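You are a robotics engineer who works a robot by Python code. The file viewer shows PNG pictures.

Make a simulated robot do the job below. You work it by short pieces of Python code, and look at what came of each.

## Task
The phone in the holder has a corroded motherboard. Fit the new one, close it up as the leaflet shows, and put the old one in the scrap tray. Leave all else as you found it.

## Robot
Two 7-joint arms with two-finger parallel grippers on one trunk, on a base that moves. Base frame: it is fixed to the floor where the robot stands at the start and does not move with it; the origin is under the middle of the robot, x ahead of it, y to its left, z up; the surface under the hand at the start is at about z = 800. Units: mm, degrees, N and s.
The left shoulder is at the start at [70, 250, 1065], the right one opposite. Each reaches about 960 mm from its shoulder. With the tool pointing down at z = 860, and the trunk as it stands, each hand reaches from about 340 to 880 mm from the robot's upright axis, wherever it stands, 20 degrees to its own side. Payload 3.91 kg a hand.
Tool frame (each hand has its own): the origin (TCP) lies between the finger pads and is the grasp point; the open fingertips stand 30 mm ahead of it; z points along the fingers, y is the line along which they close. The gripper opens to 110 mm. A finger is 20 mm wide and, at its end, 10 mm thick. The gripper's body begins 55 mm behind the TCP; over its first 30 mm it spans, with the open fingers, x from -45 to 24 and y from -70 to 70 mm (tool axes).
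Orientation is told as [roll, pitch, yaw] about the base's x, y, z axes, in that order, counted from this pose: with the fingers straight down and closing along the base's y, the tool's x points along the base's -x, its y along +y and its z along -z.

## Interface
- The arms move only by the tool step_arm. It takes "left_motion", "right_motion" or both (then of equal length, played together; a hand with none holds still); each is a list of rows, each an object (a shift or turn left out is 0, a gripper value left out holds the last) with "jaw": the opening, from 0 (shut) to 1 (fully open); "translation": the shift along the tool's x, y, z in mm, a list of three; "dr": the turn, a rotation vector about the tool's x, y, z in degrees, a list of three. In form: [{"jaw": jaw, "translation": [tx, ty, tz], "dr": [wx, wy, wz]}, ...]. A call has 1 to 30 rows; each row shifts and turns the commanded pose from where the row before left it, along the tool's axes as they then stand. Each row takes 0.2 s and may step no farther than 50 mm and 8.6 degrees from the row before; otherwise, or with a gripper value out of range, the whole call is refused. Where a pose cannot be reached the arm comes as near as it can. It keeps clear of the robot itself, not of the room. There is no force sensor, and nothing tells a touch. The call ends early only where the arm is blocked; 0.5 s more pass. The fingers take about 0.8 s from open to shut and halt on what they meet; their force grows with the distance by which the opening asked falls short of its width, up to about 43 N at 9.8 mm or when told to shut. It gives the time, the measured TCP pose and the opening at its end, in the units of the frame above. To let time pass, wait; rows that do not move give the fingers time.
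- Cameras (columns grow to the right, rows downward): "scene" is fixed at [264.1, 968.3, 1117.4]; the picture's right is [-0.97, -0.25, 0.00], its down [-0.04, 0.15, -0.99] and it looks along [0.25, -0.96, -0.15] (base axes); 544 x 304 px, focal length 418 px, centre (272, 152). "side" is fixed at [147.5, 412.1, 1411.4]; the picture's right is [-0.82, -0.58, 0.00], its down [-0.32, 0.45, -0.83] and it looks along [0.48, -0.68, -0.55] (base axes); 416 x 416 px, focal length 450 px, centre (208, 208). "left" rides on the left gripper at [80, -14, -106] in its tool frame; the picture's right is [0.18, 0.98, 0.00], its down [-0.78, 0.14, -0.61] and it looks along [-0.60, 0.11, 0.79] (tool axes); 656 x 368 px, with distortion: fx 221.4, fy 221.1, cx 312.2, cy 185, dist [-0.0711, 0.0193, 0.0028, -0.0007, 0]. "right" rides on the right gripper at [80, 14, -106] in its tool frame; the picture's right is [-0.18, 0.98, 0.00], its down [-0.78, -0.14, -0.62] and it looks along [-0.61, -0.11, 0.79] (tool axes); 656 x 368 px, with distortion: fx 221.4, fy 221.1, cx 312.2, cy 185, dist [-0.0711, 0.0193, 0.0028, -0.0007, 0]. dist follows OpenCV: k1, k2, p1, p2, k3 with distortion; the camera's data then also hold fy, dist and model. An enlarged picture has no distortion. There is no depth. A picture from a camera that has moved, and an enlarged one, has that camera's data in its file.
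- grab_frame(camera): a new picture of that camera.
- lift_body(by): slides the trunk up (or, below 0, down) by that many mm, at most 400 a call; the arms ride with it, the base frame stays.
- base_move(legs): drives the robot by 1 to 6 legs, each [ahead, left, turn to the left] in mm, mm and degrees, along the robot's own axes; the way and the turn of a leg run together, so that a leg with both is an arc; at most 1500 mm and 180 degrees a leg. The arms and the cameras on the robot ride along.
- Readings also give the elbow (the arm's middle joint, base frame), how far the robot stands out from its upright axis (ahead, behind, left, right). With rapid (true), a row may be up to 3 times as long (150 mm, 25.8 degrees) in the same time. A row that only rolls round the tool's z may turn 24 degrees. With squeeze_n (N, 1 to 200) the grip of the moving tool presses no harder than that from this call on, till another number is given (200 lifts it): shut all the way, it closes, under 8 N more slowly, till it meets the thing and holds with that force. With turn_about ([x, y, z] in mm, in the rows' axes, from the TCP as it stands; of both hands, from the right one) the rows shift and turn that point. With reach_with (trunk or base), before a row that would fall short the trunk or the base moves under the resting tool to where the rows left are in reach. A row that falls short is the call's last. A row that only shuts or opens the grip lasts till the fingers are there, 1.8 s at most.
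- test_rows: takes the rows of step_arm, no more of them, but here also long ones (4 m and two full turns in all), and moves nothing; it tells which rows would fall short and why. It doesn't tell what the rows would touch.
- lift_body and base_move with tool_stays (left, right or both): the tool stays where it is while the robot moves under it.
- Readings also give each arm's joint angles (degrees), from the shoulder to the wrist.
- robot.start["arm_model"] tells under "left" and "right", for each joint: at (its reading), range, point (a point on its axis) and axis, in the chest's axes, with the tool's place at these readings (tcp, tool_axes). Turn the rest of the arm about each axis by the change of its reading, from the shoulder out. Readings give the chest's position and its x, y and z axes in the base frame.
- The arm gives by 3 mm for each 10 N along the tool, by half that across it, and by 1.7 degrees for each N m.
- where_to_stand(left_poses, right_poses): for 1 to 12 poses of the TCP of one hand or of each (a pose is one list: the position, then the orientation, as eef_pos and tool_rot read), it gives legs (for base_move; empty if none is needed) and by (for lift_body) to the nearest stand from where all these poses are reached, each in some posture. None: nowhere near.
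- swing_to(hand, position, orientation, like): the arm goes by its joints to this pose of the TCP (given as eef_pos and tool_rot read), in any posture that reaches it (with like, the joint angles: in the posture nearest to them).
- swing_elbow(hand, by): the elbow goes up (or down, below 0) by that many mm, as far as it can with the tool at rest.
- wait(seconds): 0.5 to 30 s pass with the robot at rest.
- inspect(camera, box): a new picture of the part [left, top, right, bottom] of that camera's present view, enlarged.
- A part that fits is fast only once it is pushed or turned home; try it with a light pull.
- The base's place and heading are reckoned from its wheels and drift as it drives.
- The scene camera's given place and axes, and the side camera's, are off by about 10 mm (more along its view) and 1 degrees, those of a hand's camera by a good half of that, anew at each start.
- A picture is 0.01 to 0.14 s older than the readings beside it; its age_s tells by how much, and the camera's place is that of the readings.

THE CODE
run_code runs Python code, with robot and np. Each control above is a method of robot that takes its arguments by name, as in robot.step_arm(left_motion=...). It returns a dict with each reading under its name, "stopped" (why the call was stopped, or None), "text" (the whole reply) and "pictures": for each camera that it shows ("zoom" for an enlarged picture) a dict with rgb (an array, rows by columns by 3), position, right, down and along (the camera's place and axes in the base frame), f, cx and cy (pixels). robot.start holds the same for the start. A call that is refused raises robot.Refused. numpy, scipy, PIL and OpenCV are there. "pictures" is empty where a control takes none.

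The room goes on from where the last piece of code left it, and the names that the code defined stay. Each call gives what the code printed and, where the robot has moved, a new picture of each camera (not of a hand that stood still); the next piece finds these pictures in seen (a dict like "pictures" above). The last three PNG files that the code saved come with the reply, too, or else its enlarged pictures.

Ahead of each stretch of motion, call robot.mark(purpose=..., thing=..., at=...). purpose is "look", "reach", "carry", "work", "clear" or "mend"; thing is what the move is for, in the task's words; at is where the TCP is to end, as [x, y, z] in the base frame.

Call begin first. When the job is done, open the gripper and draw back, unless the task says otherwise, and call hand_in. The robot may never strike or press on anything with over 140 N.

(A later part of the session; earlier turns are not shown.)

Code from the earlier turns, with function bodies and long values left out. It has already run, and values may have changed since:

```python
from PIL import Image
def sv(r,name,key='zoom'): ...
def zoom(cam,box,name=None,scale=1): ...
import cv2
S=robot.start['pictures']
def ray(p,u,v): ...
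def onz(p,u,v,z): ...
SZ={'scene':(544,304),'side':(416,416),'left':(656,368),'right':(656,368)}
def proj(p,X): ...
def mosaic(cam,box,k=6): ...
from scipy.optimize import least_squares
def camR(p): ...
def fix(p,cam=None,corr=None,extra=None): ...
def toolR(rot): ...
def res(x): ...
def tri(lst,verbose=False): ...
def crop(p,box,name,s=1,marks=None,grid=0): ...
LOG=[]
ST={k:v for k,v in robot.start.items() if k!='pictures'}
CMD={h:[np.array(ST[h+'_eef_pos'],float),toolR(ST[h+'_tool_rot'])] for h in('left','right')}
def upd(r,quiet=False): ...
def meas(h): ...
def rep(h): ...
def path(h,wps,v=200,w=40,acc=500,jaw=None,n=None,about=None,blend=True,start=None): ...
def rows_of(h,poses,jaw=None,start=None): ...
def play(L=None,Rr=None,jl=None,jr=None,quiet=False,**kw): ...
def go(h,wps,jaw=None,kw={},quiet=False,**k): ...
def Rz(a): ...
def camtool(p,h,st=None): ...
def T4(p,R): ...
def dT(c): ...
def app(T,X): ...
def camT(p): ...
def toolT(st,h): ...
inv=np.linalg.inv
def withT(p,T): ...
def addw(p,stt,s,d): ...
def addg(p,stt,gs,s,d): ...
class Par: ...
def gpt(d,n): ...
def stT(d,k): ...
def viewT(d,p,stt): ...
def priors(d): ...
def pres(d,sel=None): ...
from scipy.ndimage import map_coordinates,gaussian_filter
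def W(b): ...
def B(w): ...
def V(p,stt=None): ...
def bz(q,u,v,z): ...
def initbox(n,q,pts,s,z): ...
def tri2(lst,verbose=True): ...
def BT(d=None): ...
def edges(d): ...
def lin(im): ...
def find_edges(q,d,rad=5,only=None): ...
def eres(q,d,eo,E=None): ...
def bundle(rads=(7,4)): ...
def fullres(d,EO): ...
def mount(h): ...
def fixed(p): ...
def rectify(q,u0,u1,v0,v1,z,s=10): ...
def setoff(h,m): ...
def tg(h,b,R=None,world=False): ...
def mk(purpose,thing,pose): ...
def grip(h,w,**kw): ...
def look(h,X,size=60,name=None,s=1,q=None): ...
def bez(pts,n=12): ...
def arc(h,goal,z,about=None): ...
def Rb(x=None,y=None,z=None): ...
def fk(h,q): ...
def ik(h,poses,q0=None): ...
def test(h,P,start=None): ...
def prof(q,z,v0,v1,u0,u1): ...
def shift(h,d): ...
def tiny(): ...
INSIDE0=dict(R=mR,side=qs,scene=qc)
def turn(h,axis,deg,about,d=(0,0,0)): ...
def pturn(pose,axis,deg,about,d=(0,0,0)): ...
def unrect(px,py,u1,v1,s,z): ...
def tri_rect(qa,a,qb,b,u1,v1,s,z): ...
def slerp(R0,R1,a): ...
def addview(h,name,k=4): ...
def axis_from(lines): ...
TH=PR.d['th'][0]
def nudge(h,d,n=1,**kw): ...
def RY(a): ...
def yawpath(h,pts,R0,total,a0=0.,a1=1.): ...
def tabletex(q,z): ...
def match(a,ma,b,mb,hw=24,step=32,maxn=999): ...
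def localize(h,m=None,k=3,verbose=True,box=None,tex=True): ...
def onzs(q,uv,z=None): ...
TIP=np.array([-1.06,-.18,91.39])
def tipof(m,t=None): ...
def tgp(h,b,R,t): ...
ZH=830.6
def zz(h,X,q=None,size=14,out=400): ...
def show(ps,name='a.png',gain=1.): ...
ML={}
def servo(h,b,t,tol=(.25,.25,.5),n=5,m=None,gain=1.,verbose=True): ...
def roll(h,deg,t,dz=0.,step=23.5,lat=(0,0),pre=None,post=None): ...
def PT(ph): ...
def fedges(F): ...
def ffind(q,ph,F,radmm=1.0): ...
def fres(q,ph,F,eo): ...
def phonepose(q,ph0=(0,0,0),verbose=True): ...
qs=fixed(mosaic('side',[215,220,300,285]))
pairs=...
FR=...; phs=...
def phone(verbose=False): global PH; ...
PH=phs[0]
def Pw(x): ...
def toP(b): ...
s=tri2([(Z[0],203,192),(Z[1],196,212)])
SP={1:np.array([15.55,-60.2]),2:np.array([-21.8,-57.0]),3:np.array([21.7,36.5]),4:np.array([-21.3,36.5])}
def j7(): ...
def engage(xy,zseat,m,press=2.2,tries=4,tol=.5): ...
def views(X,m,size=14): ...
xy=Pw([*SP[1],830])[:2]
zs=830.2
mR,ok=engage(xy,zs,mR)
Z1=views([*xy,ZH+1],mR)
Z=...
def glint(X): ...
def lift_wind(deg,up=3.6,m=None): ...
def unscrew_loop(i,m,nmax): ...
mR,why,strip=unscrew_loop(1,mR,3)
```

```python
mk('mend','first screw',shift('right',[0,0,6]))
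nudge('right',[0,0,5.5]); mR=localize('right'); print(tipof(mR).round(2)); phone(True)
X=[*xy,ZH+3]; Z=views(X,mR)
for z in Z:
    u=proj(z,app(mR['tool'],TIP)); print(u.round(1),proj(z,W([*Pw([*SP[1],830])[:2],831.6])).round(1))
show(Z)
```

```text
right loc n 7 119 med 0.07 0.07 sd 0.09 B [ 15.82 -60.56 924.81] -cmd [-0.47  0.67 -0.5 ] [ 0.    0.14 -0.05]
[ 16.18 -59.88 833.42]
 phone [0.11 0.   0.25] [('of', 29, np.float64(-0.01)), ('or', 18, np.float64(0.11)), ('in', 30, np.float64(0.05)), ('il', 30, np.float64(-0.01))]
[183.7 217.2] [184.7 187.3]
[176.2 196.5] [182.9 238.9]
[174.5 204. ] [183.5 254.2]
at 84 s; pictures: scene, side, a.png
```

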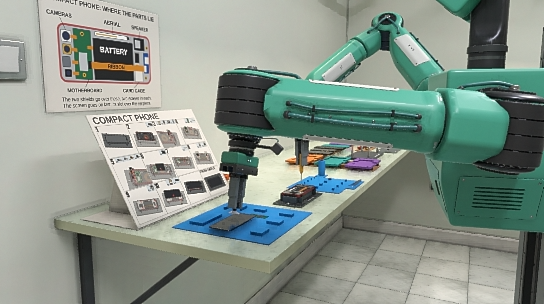

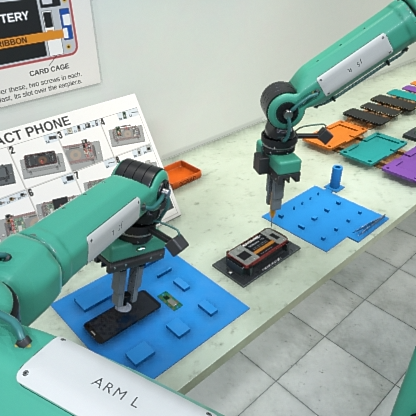

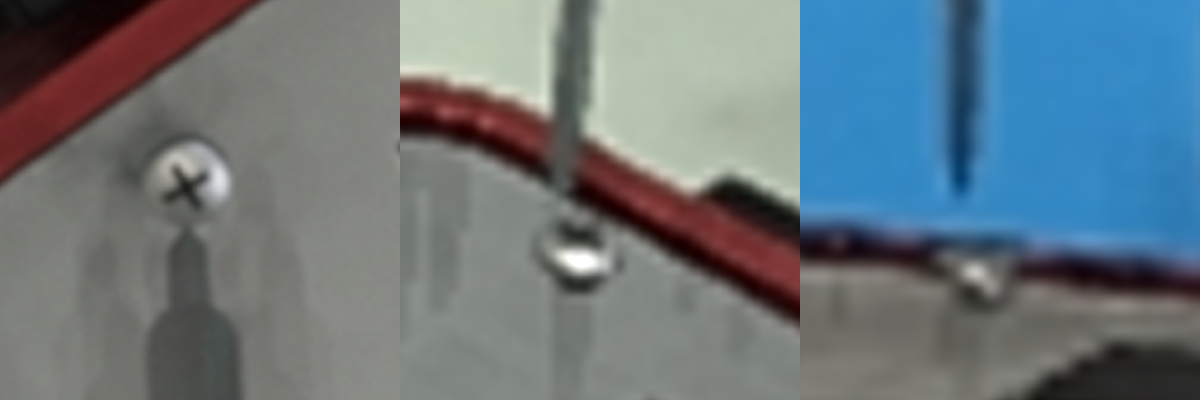

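```python
t=tri2([(Z[0],188,226),(Z[1],162,199),(Z[2],160,201)]); print(app(inv(mR['tool']),t).round(2))
s=tri2([(Z[0],188,186),(Z[1],182,233),(Z[2],180,255)]); print(toP(B(s)).round(2))
# tip from the hand camera alone, at unchanged length
def toolray(z,m,u,v):
    o,d=ray(z,u,v); Ti=inv(m['tool']); return app(Ti,o),Ti[:3,:3]@d
o,d=toolray(Z[0],mR,188,226); TIP=o+d*(91.39-o[2])/d[2]; print(TIP.round(2))
def toolview(h,t,size=14,out=400):
    "crop round a tool point, in the tool's frame"
    Tm=mount(h); cur=withT(dict(S[h]),Tm); uv=proj(cur,t); Wd,Hd=SZ[h]; dist=(np.array(t)-cur['position'])@cur['along']; k=min(6,Hd/(size*1.3*cur['f']/dist)); hw,hh=Wd/2/k,Hd/2/k
    uv=np.clip(uv,[hw,hh],[Wd-hw,Hd-hh]); p=withT(zoom(h,[round(uv[0]-hw),round(uv[1]-hh),round(uv[0]+hw),round(uv[1]+hh)]),Tm)
    c=proj(p,t); s=out/(size*p['f']/dist); M=np.array([[s,0,out/2-s*c[0]+.5*s-.5],[0,s,out/2-s*c[1]+.5*s-.5]])
    o=dict(p); o.update(rgb=cv2.warpAffine(p['rgb'],M,(out,out),flags=cv2.INTER_CUBIC),f=p['f']*s,cx=out/2+s*(p['cx']-c[0]),cy=out/2+s*(p['cy']-c[1]),cam=h); return o
SHC=np.array([-1.3,0,80.]); ref=toolview('right',SHC,14,280); TIP_REF=TIP.copy()
def grad(im):
    g=cv2.GaussianBlur(im.astype(np.float32),(0,0),1.2); gx=cv2.Sobel(g,cv2.CV_32F,1,0); gy=cv2.Sobel(g,cv2.CV_32F,0,1); return gx,gy
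Image.fromarray(cv2.resize(ref['rgb'],None,fx=2,fy=2,interpolation=cv2.INTER_CUBIC)).save('a.png')
```

```text
B [ 16.4  -59.44 833.48] miss [0.19, 0.07, 0.18]
[-1.55 -0.19 91.33]
B [ 15.94 -60.11 831.67] miss [0.15, 0.15, 0.13]
[ 15.57 -60.18 831.67]
[-1.4  -0.09 91.39]
at 84 s; pictures: a.png
```

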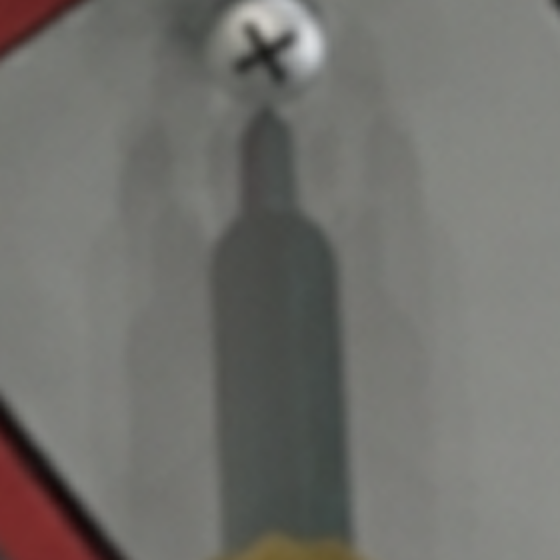

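```python
TIP=np.array([-1.48,-.14,91.39]); TIP_REF=TIP.copy()
OL=np.array([(212+10*a,285+245*a) for a in np.linspace(0,.8,6)]+[(340+12*a,285+245*a) for a in np.linspace(0,.8,6)]+[(215,260),(222,238),(230,228),(238,221),(304,215),(314,222),(322,231),(335,256),(243,190),(295,190)])/2
gx0,gy0=grad(ref['rgb']); smp=lambda a,P:np.stack([map_coordinates(a[...,k],[P[:,1]-.5,P[:,0]-.5],order=1) for k in range(3)],1)
N0=np.stack([smp(gx0,OL).sum(1),smp(gy0,OL).sum(1)],1); N0/=np.linalg.norm(N0,axis=1)[:,None]
def shaftshift(z):
    gx,gy=grad(z['rgb']); ds=np.arange(-20,20.1,.5); DX,DY=np.meshgrid(ds,ds); P=(OL[None]+np.stack([DX.ravel(),DY.ravel()],1)[:,None]).reshape(-1,2)
    g=(smp(gx,P).reshape(-1,len(OL),3)*N0[None,:,0,None]+smp(gy,P).reshape(-1,len(OL),3)*N0[None,:,1,None]); sc=np.sqrt(np.linalg.norm(g,axis=2)).mean(1); k=sc.argmax()
    return np.array([DX.ravel()[k],DY.ravel()[k]]),sc[k]
S00,SC0=shaftshift(ref); print(S00,SC0)
def tiptrack(verbose=False):
    global TIP
    z=toolview('right',SHC,14,280); d,sc=shaftshift(z); d=d-S00
    o,r0=ray(ref,140,140); _,r1=ray(ref,140+d[0],140+d[1]); a=o+r0*(80-o[2])/r0[2]; b=o+r1*(80-o[2])/r1[2]
    new=TIP_REF+(b-a)*1.15
    if verbose or np.linalg.norm(new-TIP)>.15: print('  tip',new.round(2),'score',round(sc/SC0,2))
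    if sc>.7*SC0: TIP=new
def engage(xy,ztop,m,press=2.3,tries=3,tol=.36,gap=1.0):
    "m: present fix, tip clear above the head; ztop: height of the head's top"
    for k in range(tries):
        for n in range(8):
            tiptrack(); e=np.r_[xy,ztop+gap]-tipof(m)
            if np.hypot(*e[:2])<tol+.02*n and -1.2<e[2]<1.0: break
            nudge('right',e); m=localize('right',verbose=False)
        nudge('right',e+[0,0,-gap-.7-press])
        m=localize('right',verbose=False); tiptrack(); d=tipof(m)-np.r_[xy,ztop]
        print('  engage n',n,'from',e.round(2),'->',d.round(2),'push',round(float((m['tool'][:3,3]-CMD['right'][0])[2]),1))
        if np.hypot(*d[:2])<.55 and -1.5<d[2]<-.65: return m,True
        if k==tries-1: break
        nudge('right',[0,0,press+gap+.7]); m=localize('right',verbose=False)
    return m,False
xy=Pw([*SP[1],830])[:2]
mk('work','first screw',CMD['right'])
mR,ok=engage(xy,831.67,mR,tries=2); print(ok)
show(views([*xy,ZH+2],mR))
```

```text
[-0.5 -1. ] 8.627679
  engage n 5 from [0.24 0.2  0.39] -> [-0.12 -0.05 -0.94] push 1.1
True
at 87 s; pictures: scene, right, side, a.png
```

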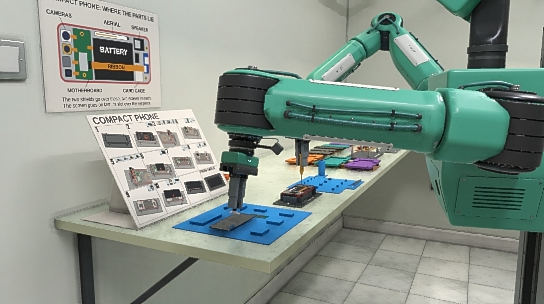

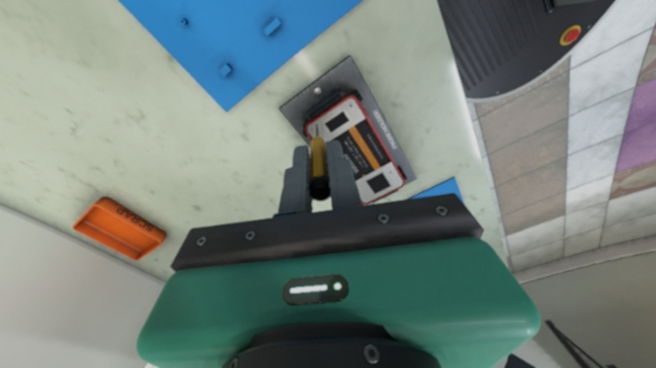

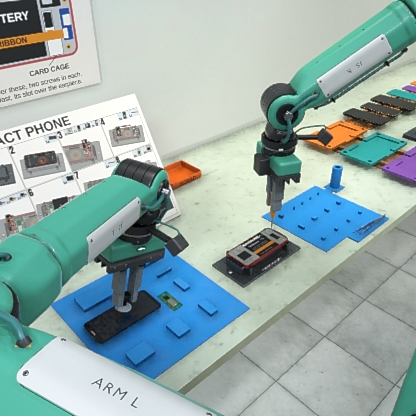

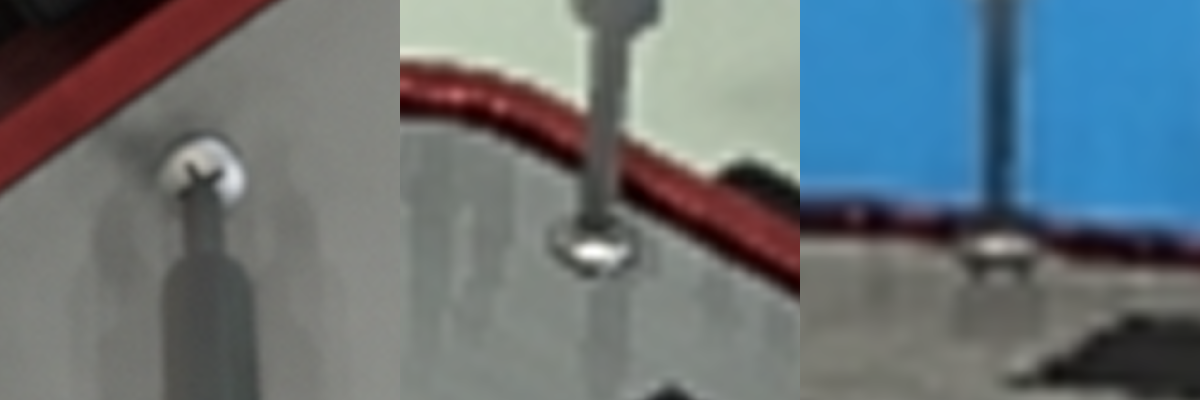

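```python
LL=[]
_loc=localize
def localize(h,*a,**k):
    m=_loc(h,*a,**k); LL.append((h,ST['time_s'],CMD[h][0].copy(),CMD[h][1].copy(),m['tool'].copy(),len(LOG))); ML[h]=m; return m
def stroke(m,deg,want=2.4):
    push=(m['tool'][:3,3]-CMD['right'][0])[2]; P=roll('right',deg,TIP,dz=.3*deg/335); dz=np.array([0,0,push-want])
    play(Rr=[(p+dz,R) for p,R in P],quiet=True); return localize('right',verbose=False)
def unscrew_loop(i,m,nmax):
    "starts seated and wound back; ends clear and wound back, or seated"
    strip=[]
    for k in range(nmax):
        z0=tipof(m)[2]; m=stroke(m,335); tiptrack(); phone(); xy=Pw([*SP[i],830])[:2]; t=tipof(m); print('  after',(t-np.r_[xy,z0]).round(2),'z',t[2].round(2),'j7',j7())
        if np.hypot(*(t[:2]-xy))>.8: return m,'slipped',strip
        zt=t[2]+.75; m=lift_wind(-335,up=3.0,m=m); phone(); xy=Pw([*SP[i],830])[:2]
        gl,z=glint([*xy,zt-.5]); strip.append(z['rgb']); print('top',zt.round(2),'glint',round(gl),'phone',PH.round(2),'tip',tipof(m).round(1),'j7',j7())
        if gl<45 or k==nmax-1: return m,'gone' if gl<45 else 'clear',strip
        m,ok=engage(xy,zt,m)
        if not ok: return m,'noseat',strip
mR,why,strip=unscrew_loop(1,mR,1); print(why)
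show(views([*xy,ZH+3],mR))
```

```text
tip [-1.98 -0.25 91.39] score 0.93
  after [0.08 0.22 0.4 ] z 831.12 j7 -157.0
top 831.87 glint 126 phone [0.11 0.01 0.24] tip [ 16.8 -60.3 833.1] j7 168.2
clear
at 94 s; pictures: scene, side, a.png
```

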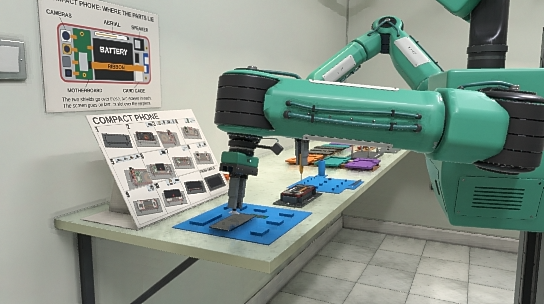

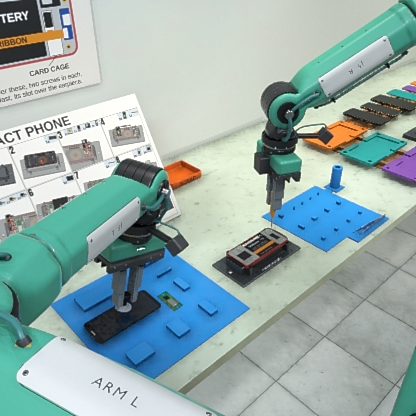

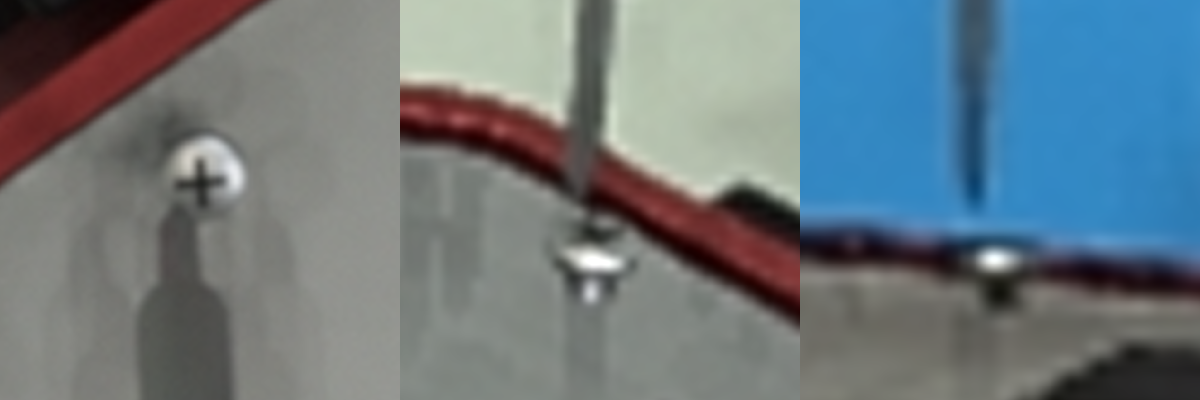

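```python
Z=views([*xy,ZH+3],mR); s=tri2([(Z[0],200,184),(Z[1],193,232)]); print(toP(B(s)).round(2))
mR,ok=engage(Pw([*SP[1],830])[:2],B(s)[2],mR); print(ok)
if ok:
    mR,why,strip=unscrew_loop(1,mR,1); print(why)
Z=views([*xy,ZH+3],mR); show(Z)
```

```text
B [ 15.96 -60.07 832.18] miss [0.08, 0.08]
[ 15.6  -60.15 832.18]
  engage n 4 from [ 0.2  -0.09 -0.06] -> [-0.06 -0.11 -1.18] push 0.8
True
  tip [-2.31 -0.16 91.39] score 0.91
  after [0.35 0.43 0.43] z 831.42 j7 -156.8
top 832.17 glint 125 phone [ 0.12 -0.03  0.24] tip [ 16.7 -60.9 833.3] j7 167.8
clear
at 104 s; pictures: scene, side, a.png
```

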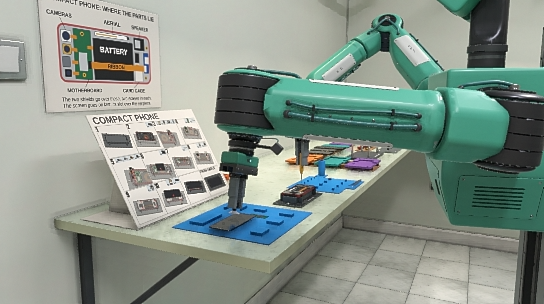

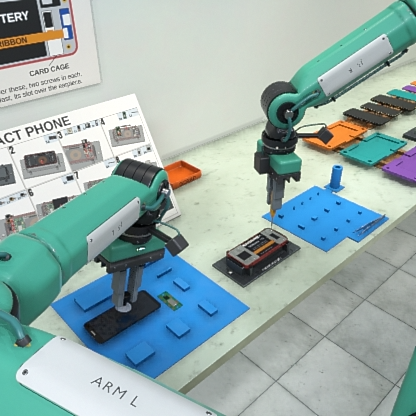

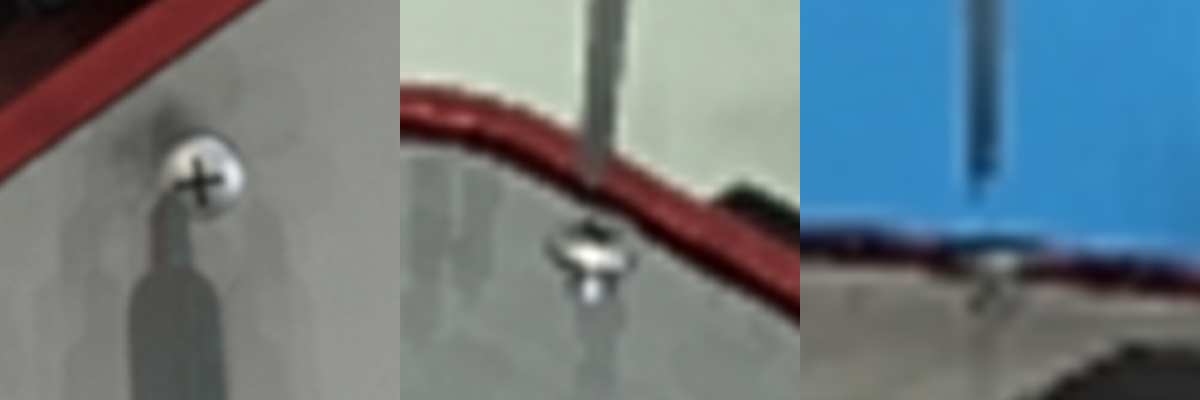

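```python
s=tri2([(Z[0],200,181),(Z[1],192,229)]); print(toP(B(s)).round(2))
xy=Pw([*SP[1],830])[:2]
mR,ok=engage(xy,B(s)[2],mR); print(ok)
Za=views([*xy,ZH+2],mR,10)
if ok:
    mR=stroke(mR,135); tiptrack(); print(tipof(mR).round(2))
Zb=views([*xy,ZH+2],mR,10)
Image.fromarray(np.concatenate([np.concatenate([z['rgb'] for z in Zs],1) for Zs in(Za,Zb)])).save('a.png')
```

```text
B [ 15.96 -60.14 832.22] miss [0.16, 0.16]
[ 15.59 -60.18 832.22]
  engage n 1 from [-0.05  0.07  0.41] -> [-0.07  0.11 -1.33] push 0.2
True
Traceback (most recent call last):
  File "code61", line 7, in <module>
    mR=stroke(mR,135); tiptrack(); print(tipof(mR).round(2))
  File "code59", line 8, in stroke
    play(Rr=[(p+dz,R) for p,R in P],quiet=True); return localize('right',verbose=False)
    ~~~~^^^^^^^^^^^^^^^^^^^^^^^^^^^^^^^^^^^^^^^
  File "code12", line 53, in play
    r=robot.step_arm(**{h+'_motion':rows[h][k:k+30] for h in tr},**kw)
Refused: row 1 steps farther than a row can; nothing moved
at 105 s; pictures: scene, side, 1482_zoom.png, 1483_zoom.png, 1484_zoom.png
```

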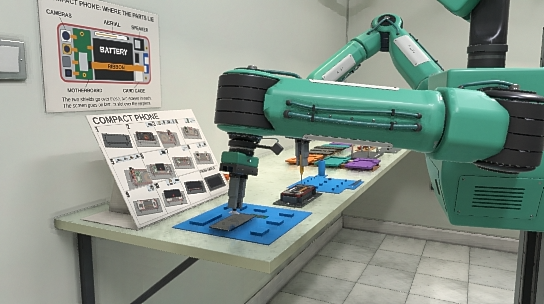

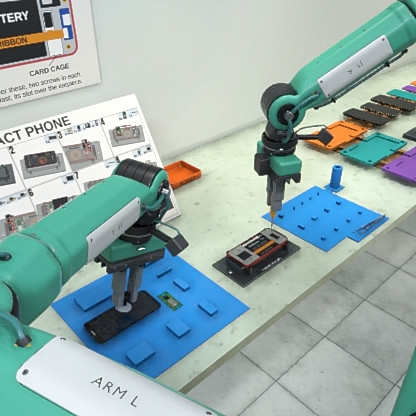

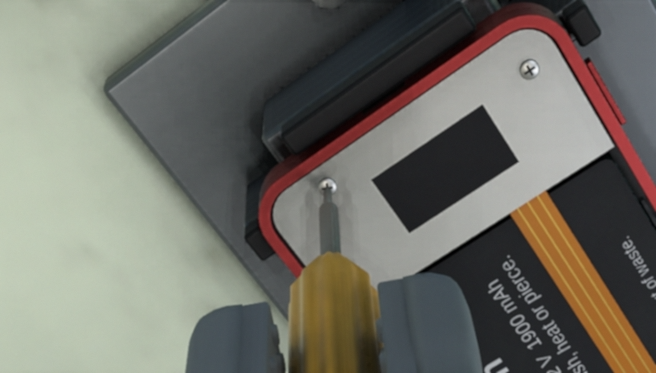

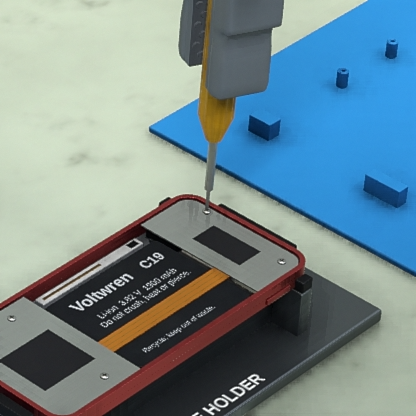

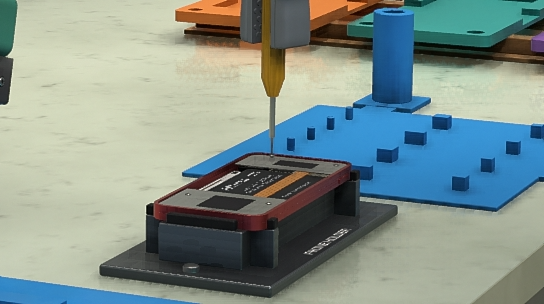

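```python
def stroke(m,deg,want=2.0,dz=None):
    push=(m['tool'][:3,3]-CMD['right'][0])[2]; d=push-want
    P=roll('right',deg,TIP,dz=.3*deg/335 if dz is None else dz)
    P=[(p+[0,0,np.sign(d)*min(abs(d),.8*(i+1))],R) for i,(p,R) in enumerate(P)]
    play(Rr=P,quiet=True); return localize('right',verbose=False)
mR=stroke(mR,135); tiptrack(); print(tipof(mR).round(2))
Zb=views([*xy,ZH+2],mR,10)
Image.fromarray(np.concatenate([np.concatenate([z['rgb'] for z in Zs],1) for Zs in(Za,Zb)])).save('a.png')
```

```text
[ 15.6  -59.98 831.16]
at 106 s; pictures: scene, right, side, a.png
```

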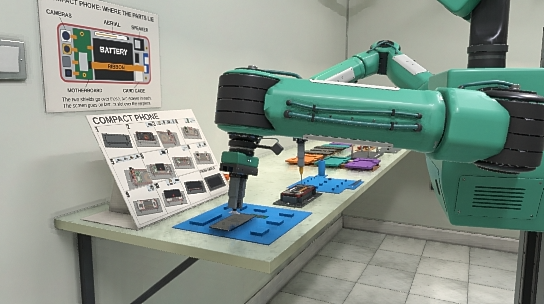

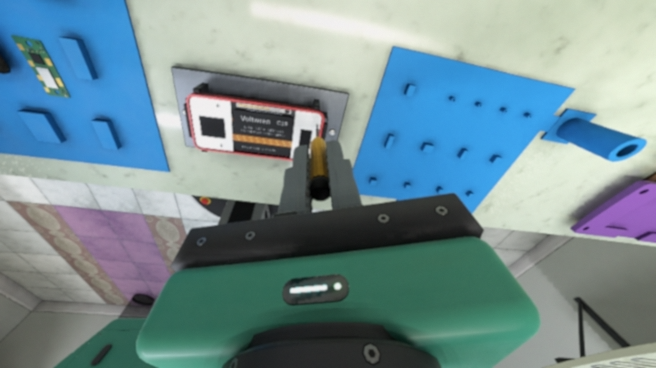

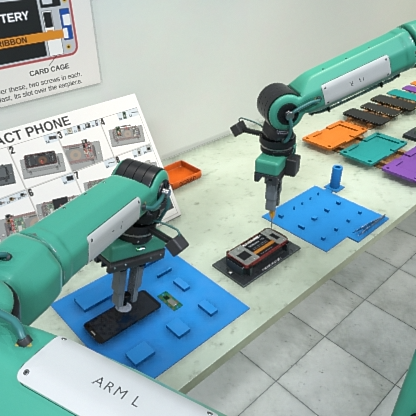

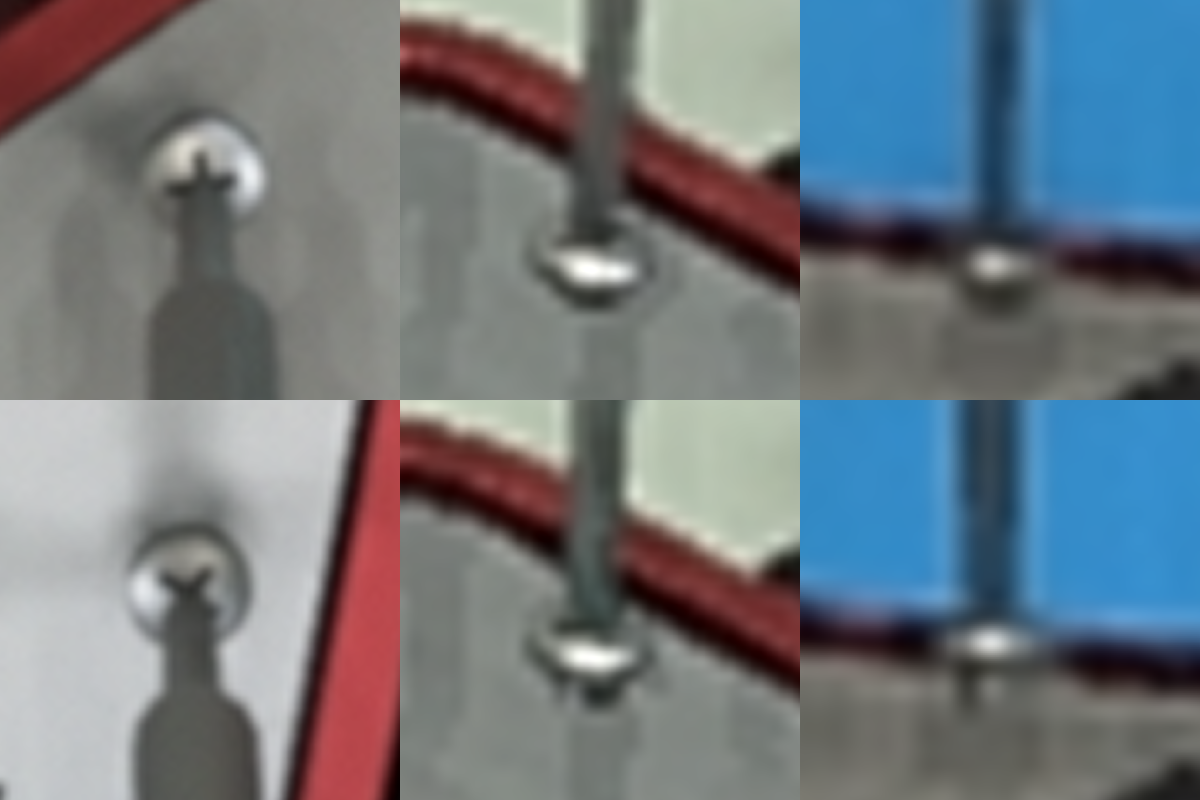

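```python
play(Rr=roll('right',195,TIP,dz=7.5,step=14),quiet=True); mR=localize('right'); tiptrack(); print(tipof(mR).round(2))
Zb=views([*xy,ZH+3],mR,12); show(Zb)
```

```text
right loc n 13 113 med 0.04 0.07 sd 0.05 B [ 13.4  -61.13 926.08] -cmd [-0.94  0.58 -1.83] [ 0.    0.13 -0.23]
  tip [-2.73 -0.09 91.39] score 1.02
[ 15.47 -59.85 834.68]
at 110 s; pictures: scene, right, side, a.png
```

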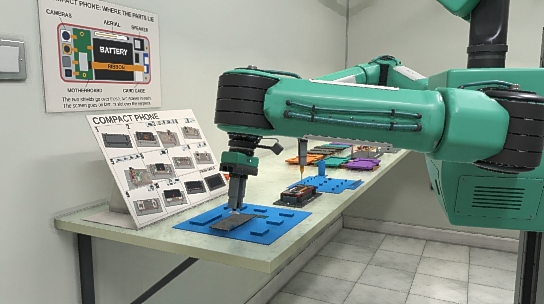

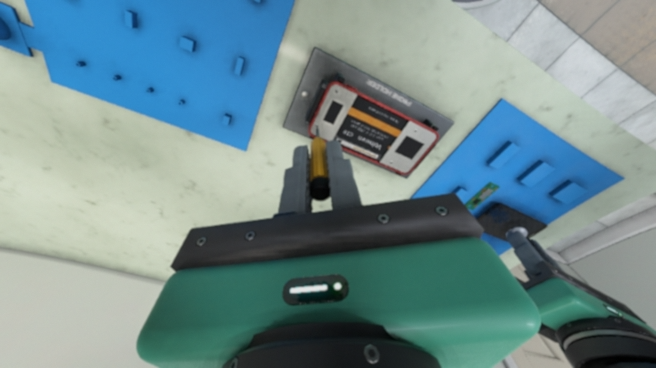

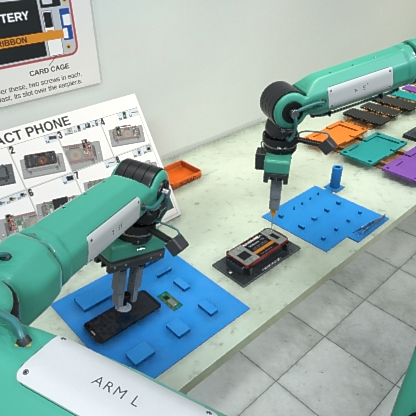

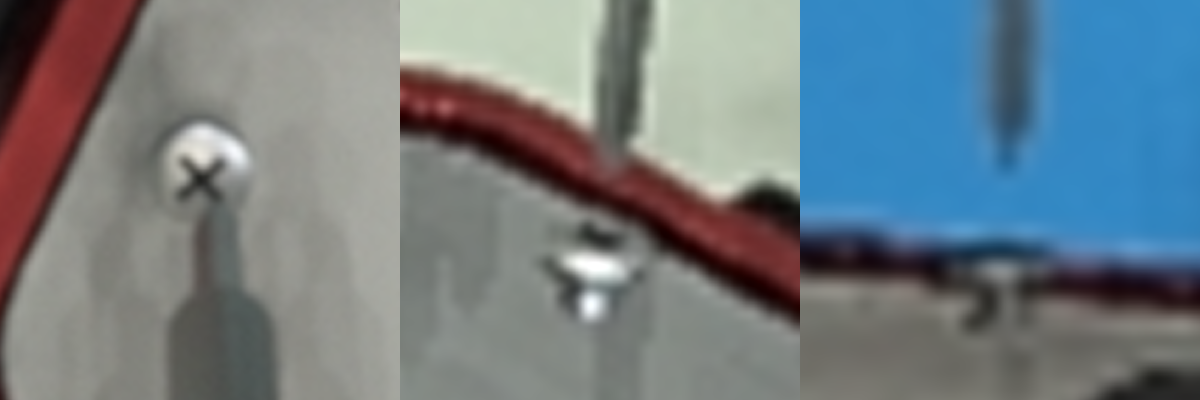

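```python
for h,t_,p,R,T,n in LL:
    a=B(app(T,TIP)); d=Rz(-TH)@(app(T,TIP)-(p+R@TIP)); print(t_,a[2].round(1),d.round(2),(Rz(-TH)@(T[:3,3]-p)).round(2))
tiny()
```

```text
90.1 831.1 [-1.59  0.98  2.49] [-1.32  1.41  2.5 ]
94.1 833.1 [-0.72  0.58 -1.04] [-0.44  0.37 -1.04]
94.4 833.3 [-0.38  0.98 -0.92] [-0.05  0.85 -0.92]
94.9 833.0 [-1.04  0.6  -1.13] [-0.7   0.43 -1.13]
95.7 833.3 [-0.96  1.31 -1.03] [-0.62  1.2  -1.03]
96.0 833.2 [-1.16  1.4  -0.97] [-0.82  1.23 -0.97]
96.5 831.0 [-1.24  1.26  0.85] [-0.94  0.86  0.84]
99.9 831.4 [-1.1   1.53  2.53] [-1.08  1.43  2.53]
103.8 833.3 [-0.6   0.38 -1.11] [-0.18  0.52 -1.1 ]
104.3 832.8 [-0.55  0.31 -1.52] [-0.12  0.49 -1.51]
104.8 830.9 [-0.6   0.44  0.15] [-0.28  0.64  0.16]
106.4 831.2 [-0.77  0.59  2.14] [-0.38  1.28  2.12]
109.6 834.7 [-1.14  0.58 -1.84] [-0.94  0.58 -1.83]
at 110 s; pictures: t.png
```

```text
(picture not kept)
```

```python
KO={'right':np.array([-.8,.75,-1.2]),'left':np.array([-1.,1.5,-.5])}
def dtip(h,m,t): return Rz(-TH)@(app(m['tool'],t)-(CMD[h][0]+CMD[h][1]@t))
def kup(h,m,t,g=.6): KO[h]=KO[h]+g*(dtip(h,m,t)-KO[h])
def aim(h,b,t,R=None):
    "command pose that, with the mean offset, puts tool point t on bench point b"
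    R=CMD[h][1] if R is None else R; return (W(b)-Rz(TH)@KO[h]-R@np.array(t,float),R)
def pl(h,P,**k): return play(P,quiet=True,**k) if h=='left' else play(Rr=P,quiet=True,**k)
def settle(h,b,t,m,tol=.36,ztol=(-1.,1.),nmax=7,track=None):
    for n in range(nmax+1):
        if track: track(); t=TIP
        kup(h,m,t,.7 if n==0 else .55); e=np.array(b,float)-B(app(m['tool'],t))
        if (np.hypot(*e[:2])<tol+.02*n and ztol[0]<e[2]<ztol[1]) or n==nmax: break
        pl(h,[aim(h,b,t)]); m=localize(h,verbose=False)
    return m,e,n
def engage(xy,ztop,m,press=2.0,tries=3,tol=.4,gap=1.0):
    for k in range(tries):
        m,e,n=settle('right',[*xy,ztop+gap],TIP,m,tol,(-1.2,1.),track=tiptrack)
        pl('right',[aim('right',[*xy,ztop-1.-press],TIP)])
        m=localize('right',verbose=False); tiptrack(); d=tipof(m)-np.r_[xy,ztop]
        print('  engage n',n,'from',e.round(2),'->',d.round(2))
        if np.hypot(*d[:2])<.55 and -1.7<d[2]<-.6: return m,True
        if k==tries-1: break
        pl('right',[aim('right',[*xy,ztop+gap],TIP)]); m=localize('right',verbose=False)
    return m,False
BIAS=np.array([.5,0,0])
def stroke(m,deg,xy,want=2.3):
    n=int(np.ceil(abs(deg)/23.5)); t=TIP+BIAS; p0,R0=CMD['right']; c0=p0+R0@t; zs=tipof(m)[2]
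    c1=W([*xy,zs-want])-Rz(TH)@KO['right']; P=[]
    for i in range(1,n+1):
        R=R0@Rz(-deg*i/n); P.append((c0+(c1-c0)*min(1,i/4)+[0,0,.3*deg/335*i/n]-R@t,R))
    pl('right',P); return localize('right',verbose=False)
def wind_to(b,deg,clear):
    "lift the tip to height clear, go over to b, turning by deg on the way"
    p0,R0=CMD['right']; c0=p0+R0@TIP; c1=W(b)-Rz(TH)@KO['right']; zc=clear-KO['right'][2]
    cs=[np.r_[c0[:2],zc]]; an=[0.]; D=np.linalg.norm((c1-c0)[:2]); sg=np.sign(deg)
    if D>6:
        n=int(np.ceil(D/22))+1
        for i in range(1,n+1):
            a=.5-.5*np.cos(np.pi*i/n); cs.append(np.r_[c0[:2]+(c1-c0)[:2]*a,zc]); an.append(sg*min(abs(deg),8.3*i))
    else: cs.append(cs[0]); an.append(sg*min(abs(deg),8.3))
    n=int(np.ceil(abs(deg-an[-1])/23.5)); a0=an[-1]; cl=cs[-1]
    for i in range(1,n+1): cs.append(cl+(c1-cl)*i/n); an.append(a0+(deg-a0)*i/n)
    if n==0: cs.append(c1); an.append(deg)
    pl('right',[(c-R0@Rz(-a)@TIP,R0@Rz(-a)) for c,a in zip(cs,an)]); return localize('right',verbose=False)
phone(True); xy=Pw([*SP[2],830])[:2]; ZTOP0=830.8
mk('reach','second screw',aim('right',[*xy,833],TIP))
mR=wind_to([*xy,833.5],-330,836); tiptrack(True); print(tipof(mR).round(2),j7())
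Z=views([*xy,ZTOP0],mR,12); show(Z)
```

```text
phone [ 0.04 -0.07  0.26] [('of', 29, np.float64(-0.0)), ('or', 16, np.float64(0.11)), ('in', 30, np.float64(0.07)), ('il', 30, np.float64(-0.01))]
  tip [-2.73 -0.09 91.39] score 0.96
[-21.73 -57.33 833.35] 171.7
at 113 s; pictures: scene, right, side, a.png
```

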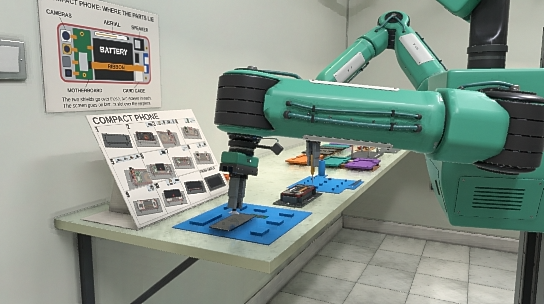

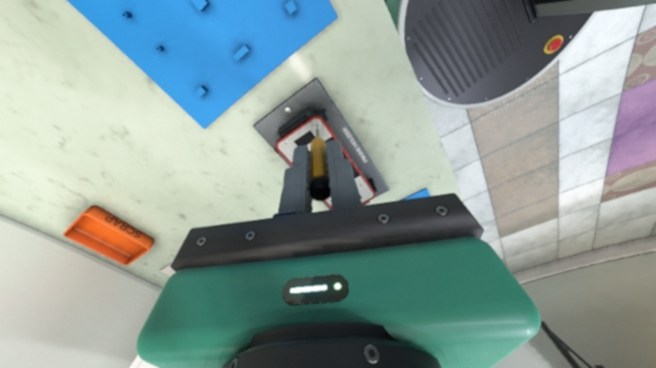

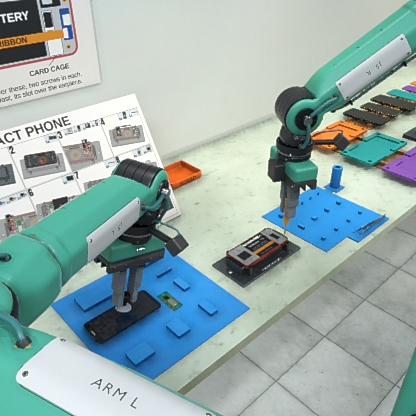

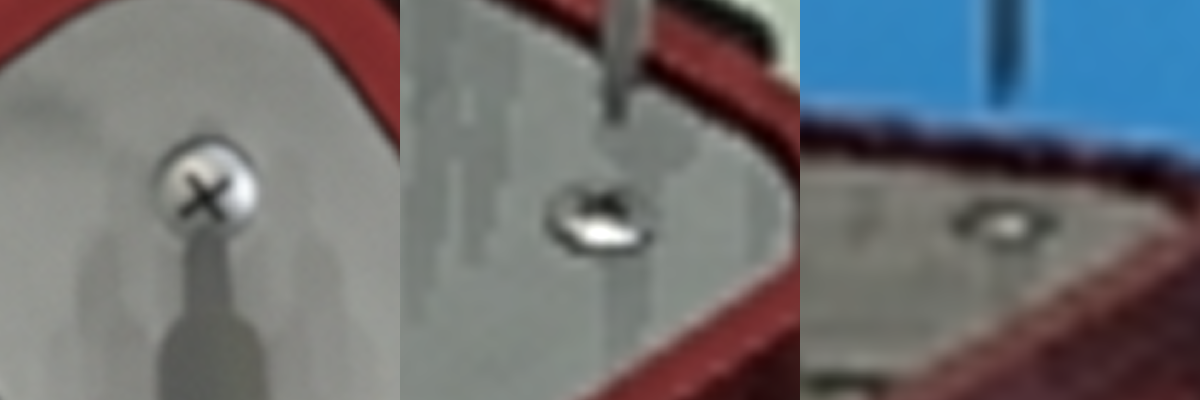

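```python
t=tri2([(Z[0],207,226),(Z[1],214,126),(Z[2],200,108)]); print(app(inv(mR['tool']),t).round(2),TIP.round(2))
s=tri2([(Z[0],204,197),(Z[1],200,200)]); SP[2]=toP(B(s))[:2]; print(SP[2].round(2))
def unscrew(i,m,zt,n):
    "starts hovering, wound back; ends seated after the last stroke"
    strip=[]
    for k in range(n):
        xy=Pw([*SP[i],830])[:2]
        m,ok=engage(xy,zt,m)
        if not ok: return m,'noseat',zt,strip
        a=toolview('right',TIP,6,150)['rgb']; z0=tipof(m)[2]
        m=stroke(m,min(338,j7()+166+8),xy); tiptrack(); phone(); xy=Pw([*SP[i],830])[:2]; t=tipof(m); print('  after',(t-np.r_[xy,z0]).round(2),'z',t[2].round(2),'j7',j7())
        strip.append(np.concatenate([a,toolview('right',TIP,6,150)['rgb']]))
        if np.hypot(*(t[:2]-xy))>.8: return m,'slipped',zt,strip
        zt+=.3
        if k==n-1: return m,'done',zt,strip
        m=wind_to([*xy,zt+1.6],-min(338,168-j7()+9),zt+2.6); phone()
mk('work','second screw',CMD['right'])
mR,why,zt,strip=unscrew(2,mR,830.8,4); print(why,TIP.round(2),KO['right'].round(2))
show(strip,'b.png'); show(views([*xy,ZH+2],mR,10))
```

```text
B [-21.62 -57.28 833.56] miss [0.19, 0.02, 0.2]
[-2.82 -0.18 91.18] [-2.73 -0.09 91.39]
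B [-21.59 -57.15 830.82] miss [0.07, 0.07]
[-21.89 -56.98]
  engage n 6 from [ 0.17 -0.19 -0.58] -> [-0.3   0.1  -0.89]
  after [0.03 0.23 0.15] z 830.06 j7 -155.1
  engage n 4 from [-0.06 -0.09 -0.47] -> [-0.01  0.1  -1.12]
  tip [-2.74 -0.38 91.39] score 0.71
  after [-0.03  0.29  0.43] z 830.41 j7 -160.9
  engage n 3 from [ 0.08 -0.25 -0.12] -> [-0.36 -0.09 -1.1 ]
  tip [-0.4   0.16 91.39] score 0.75
  after [-1.95 -1.37  0.46] z 830.76 j7 -161.3
slipped [-0.4   0.16 91.39] [-0.51  1.51 -2.32]
at 138 s; pictures: scene, right, side, b.png, a.png
```

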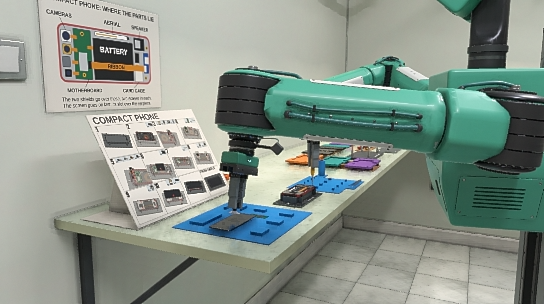

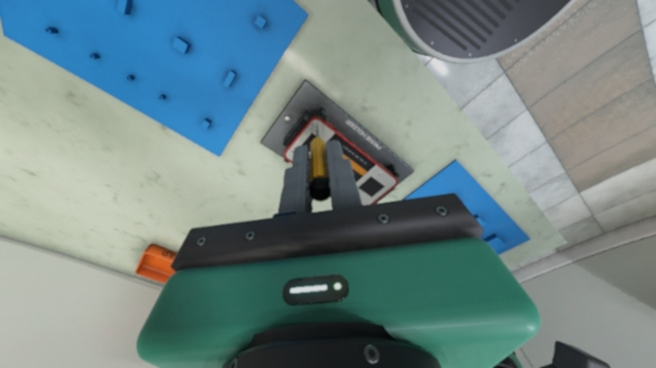

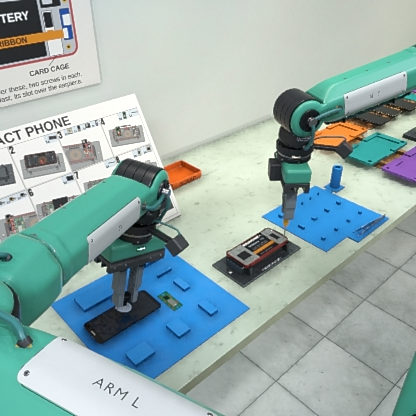

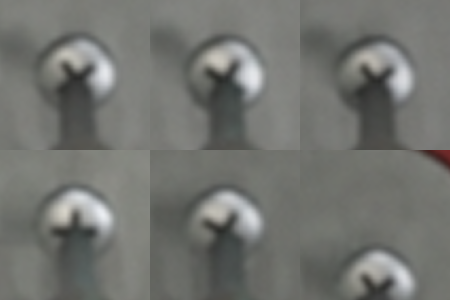

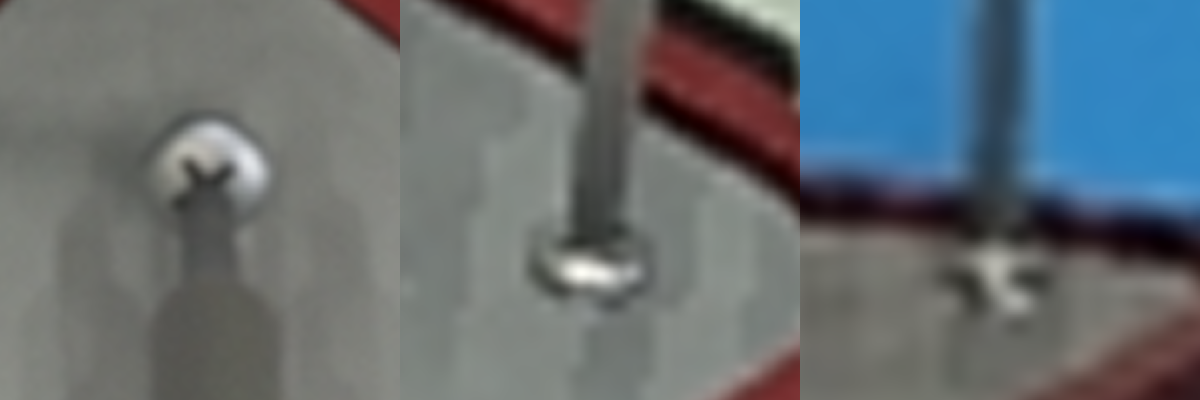

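```python
TIP=np.array([-2.76,-.12,91.39])
for h,t_,p,R,T,n in LL[13:]:
    a=B(app(T,TIP)); d=Rz(-TH)@(app(T,TIP)-(p+R@TIP)); print(t_,a.round(2),d.round(2))
def tiptrack(verbose=False):
    global TIP
    z=toolview('right',SHC+[TIP[0]-TIP_REF[0],0,0]*np.array(1/1.15),14,280); d,sc=shaftshift(z); d=d-S00
    o,r0=ray(ref,140,140); o1,r1=ray(z,140+d[0],140+d[1]); a=o+r0*(80-o[2])/r0[2]; b=o1+r1*(80-o1[2])/r1[2]
    new=TIP_REF+(b-a)*1.15; good=sc>.82*SC0 and np.linalg.norm(new-TIP)<.9
    if verbose or np.linalg.norm(new-TIP)>.15: print('  tip',new.round(2),'score',round(sc/SC0,2),'' if good else 'ignored')
    if good: TIP=new
print(app(inv(mR['tool']),W([*Pw([*SP[2],830])[:2],830.76])).round(2))
zt=831.7; xy=Pw([*SP[2],830])[:2]
mR=wind_to([*xy,zt+1.6],-335,zt+2.6); phone(); tiptrack(True)
mR,why,zt,strip=unscrew(2,mR,zt,1); print(why,TIP.round(2),KO['right'].round(2))
show(strip,'b.png'); show(views([*xy,ZH+2],mR,10))
```

```text
113.5 [-21.69 -57.31 833.35] [-1.03  0.59 -1.35]
113.8 [-21.61 -57.66 832.3 ] [-1.01  0.14 -0.81]
114.3 [-20.87 -57.4  830.88] [-0.28  0.12 -1.95]
114.6 [-21.33 -56.68 831.69] [-0.37  0.68 -1.65]
114.9 [-21.33 -56.62 831.72] [-0.23  0.97 -1.68]
115.6 [-22.5  -57.25 831.63] [-1.25  0.64 -1.81]
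115.9 [-21.73 -56.94 832.38] [-1.01  0.88 -1.15]
116.3 [-21.87 -57.02 829.91] [-1.26  0.91  0.69]
119.8 [-21.56 -56.62 830.06] [-1.3   0.96  0.74]
123.5 [-21.16 -57.29 830.83] [-0.49  0.38 -3.28]
124.0 [-21.32 -57.56 831.99] [-0.4  -0.17 -2.83]
124.3 [-22.   -56.82 831.95] [-0.94  0.2  -2.93]
124.9 [-22.13 -57.01 832.77] [-1.32  0.04 -2.19]
125.3 [-21.47 -56.81 832.57] [-0.99  0.18 -2.03]
125.8 [-21.54 -56.8  829.98] [-1.03  0.25 -0.36]
129.2 [-21.75 -56.4  830.41] [-1.56  0.27  0.19]
133.1 [-21.43 -55.92 832.33] [-0.68  1.   -2.91]
133.6 [-21.32 -56.2  832.74] [-0.44  1.38 -2.37]
133.9 [-21.43 -56.32 832.66] [-0.39  1.61 -2.27]
134.3 [-21.71 -56.6  832.52] [-0.53  1.61 -2.26]
134.9 [-21.99 -56.93 830.3 ] [-0.87  1.42 -0.42]
138.3 [-21.72 -56.9  830.74] [-0.94  1.03  0.13]
[-2.71 -0.4  91.37]
  tip [-2.94 -0.17 91.39] score 1.08 
  engage n 4 from [ 0.08 -0.18  0.01] -> [-0.09  0.15 -1.2 ]
  tip [-3.73 -0.3  91.39] score 0.73 ignored
  after [-0.6  -0.09  0.67] z 831.16 j7 -163.8
done [-2.95 -0.14 91.39] [-0.64  0.47 -3.15]
at 147 s; pictures: scene, side, b.png, a.png
```

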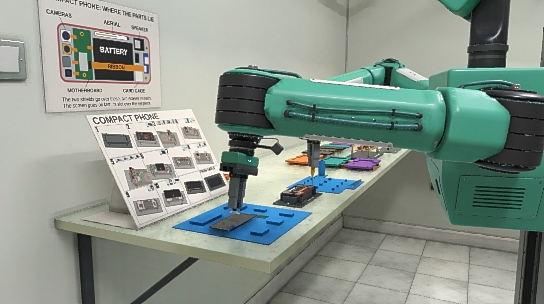

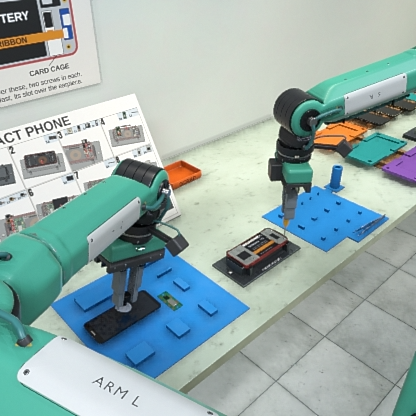

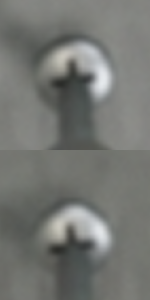

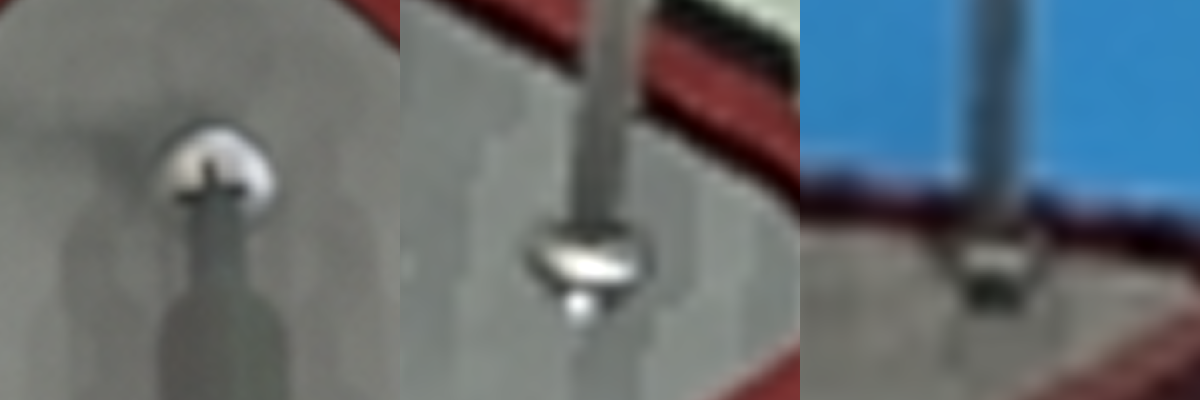

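```python
def short_stroke(i,m,zt,deg=135):
    xy=Pw([*SP[i],830])[:2]
    m=wind_to([*xy,zt+1.6],-min(338,168-j7()+9),zt+2.6); phone(); tiptrack(True); xy=Pw([*SP[i],830])[:2]
    Z0=views([*xy,832.2],m,10)
    m,ok=engage(xy,zt,m)
    if not ok: return m,False,Z0
    a=toolview('right',TIP,6,200)['rgb']; m=stroke(m,deg,xy); b=toolview('right',TIP,6,200)['rgb']; print(tipof(m).round(2))
    return m,True,Z0+[np.concatenate([a,b])]
mR,ok,Z=short_stroke(2,mR,832.0); show(Z)
```

```text
tip [-3.62 -0.22 91.39] score 1.06 
  engage n 1 from [-0.14 -0.24 -0.34] -> [-0.12  0.16 -1.11]
[-21.43 -56.44 831.27]
at 154 s; pictures: scene, right, side, a.png
```

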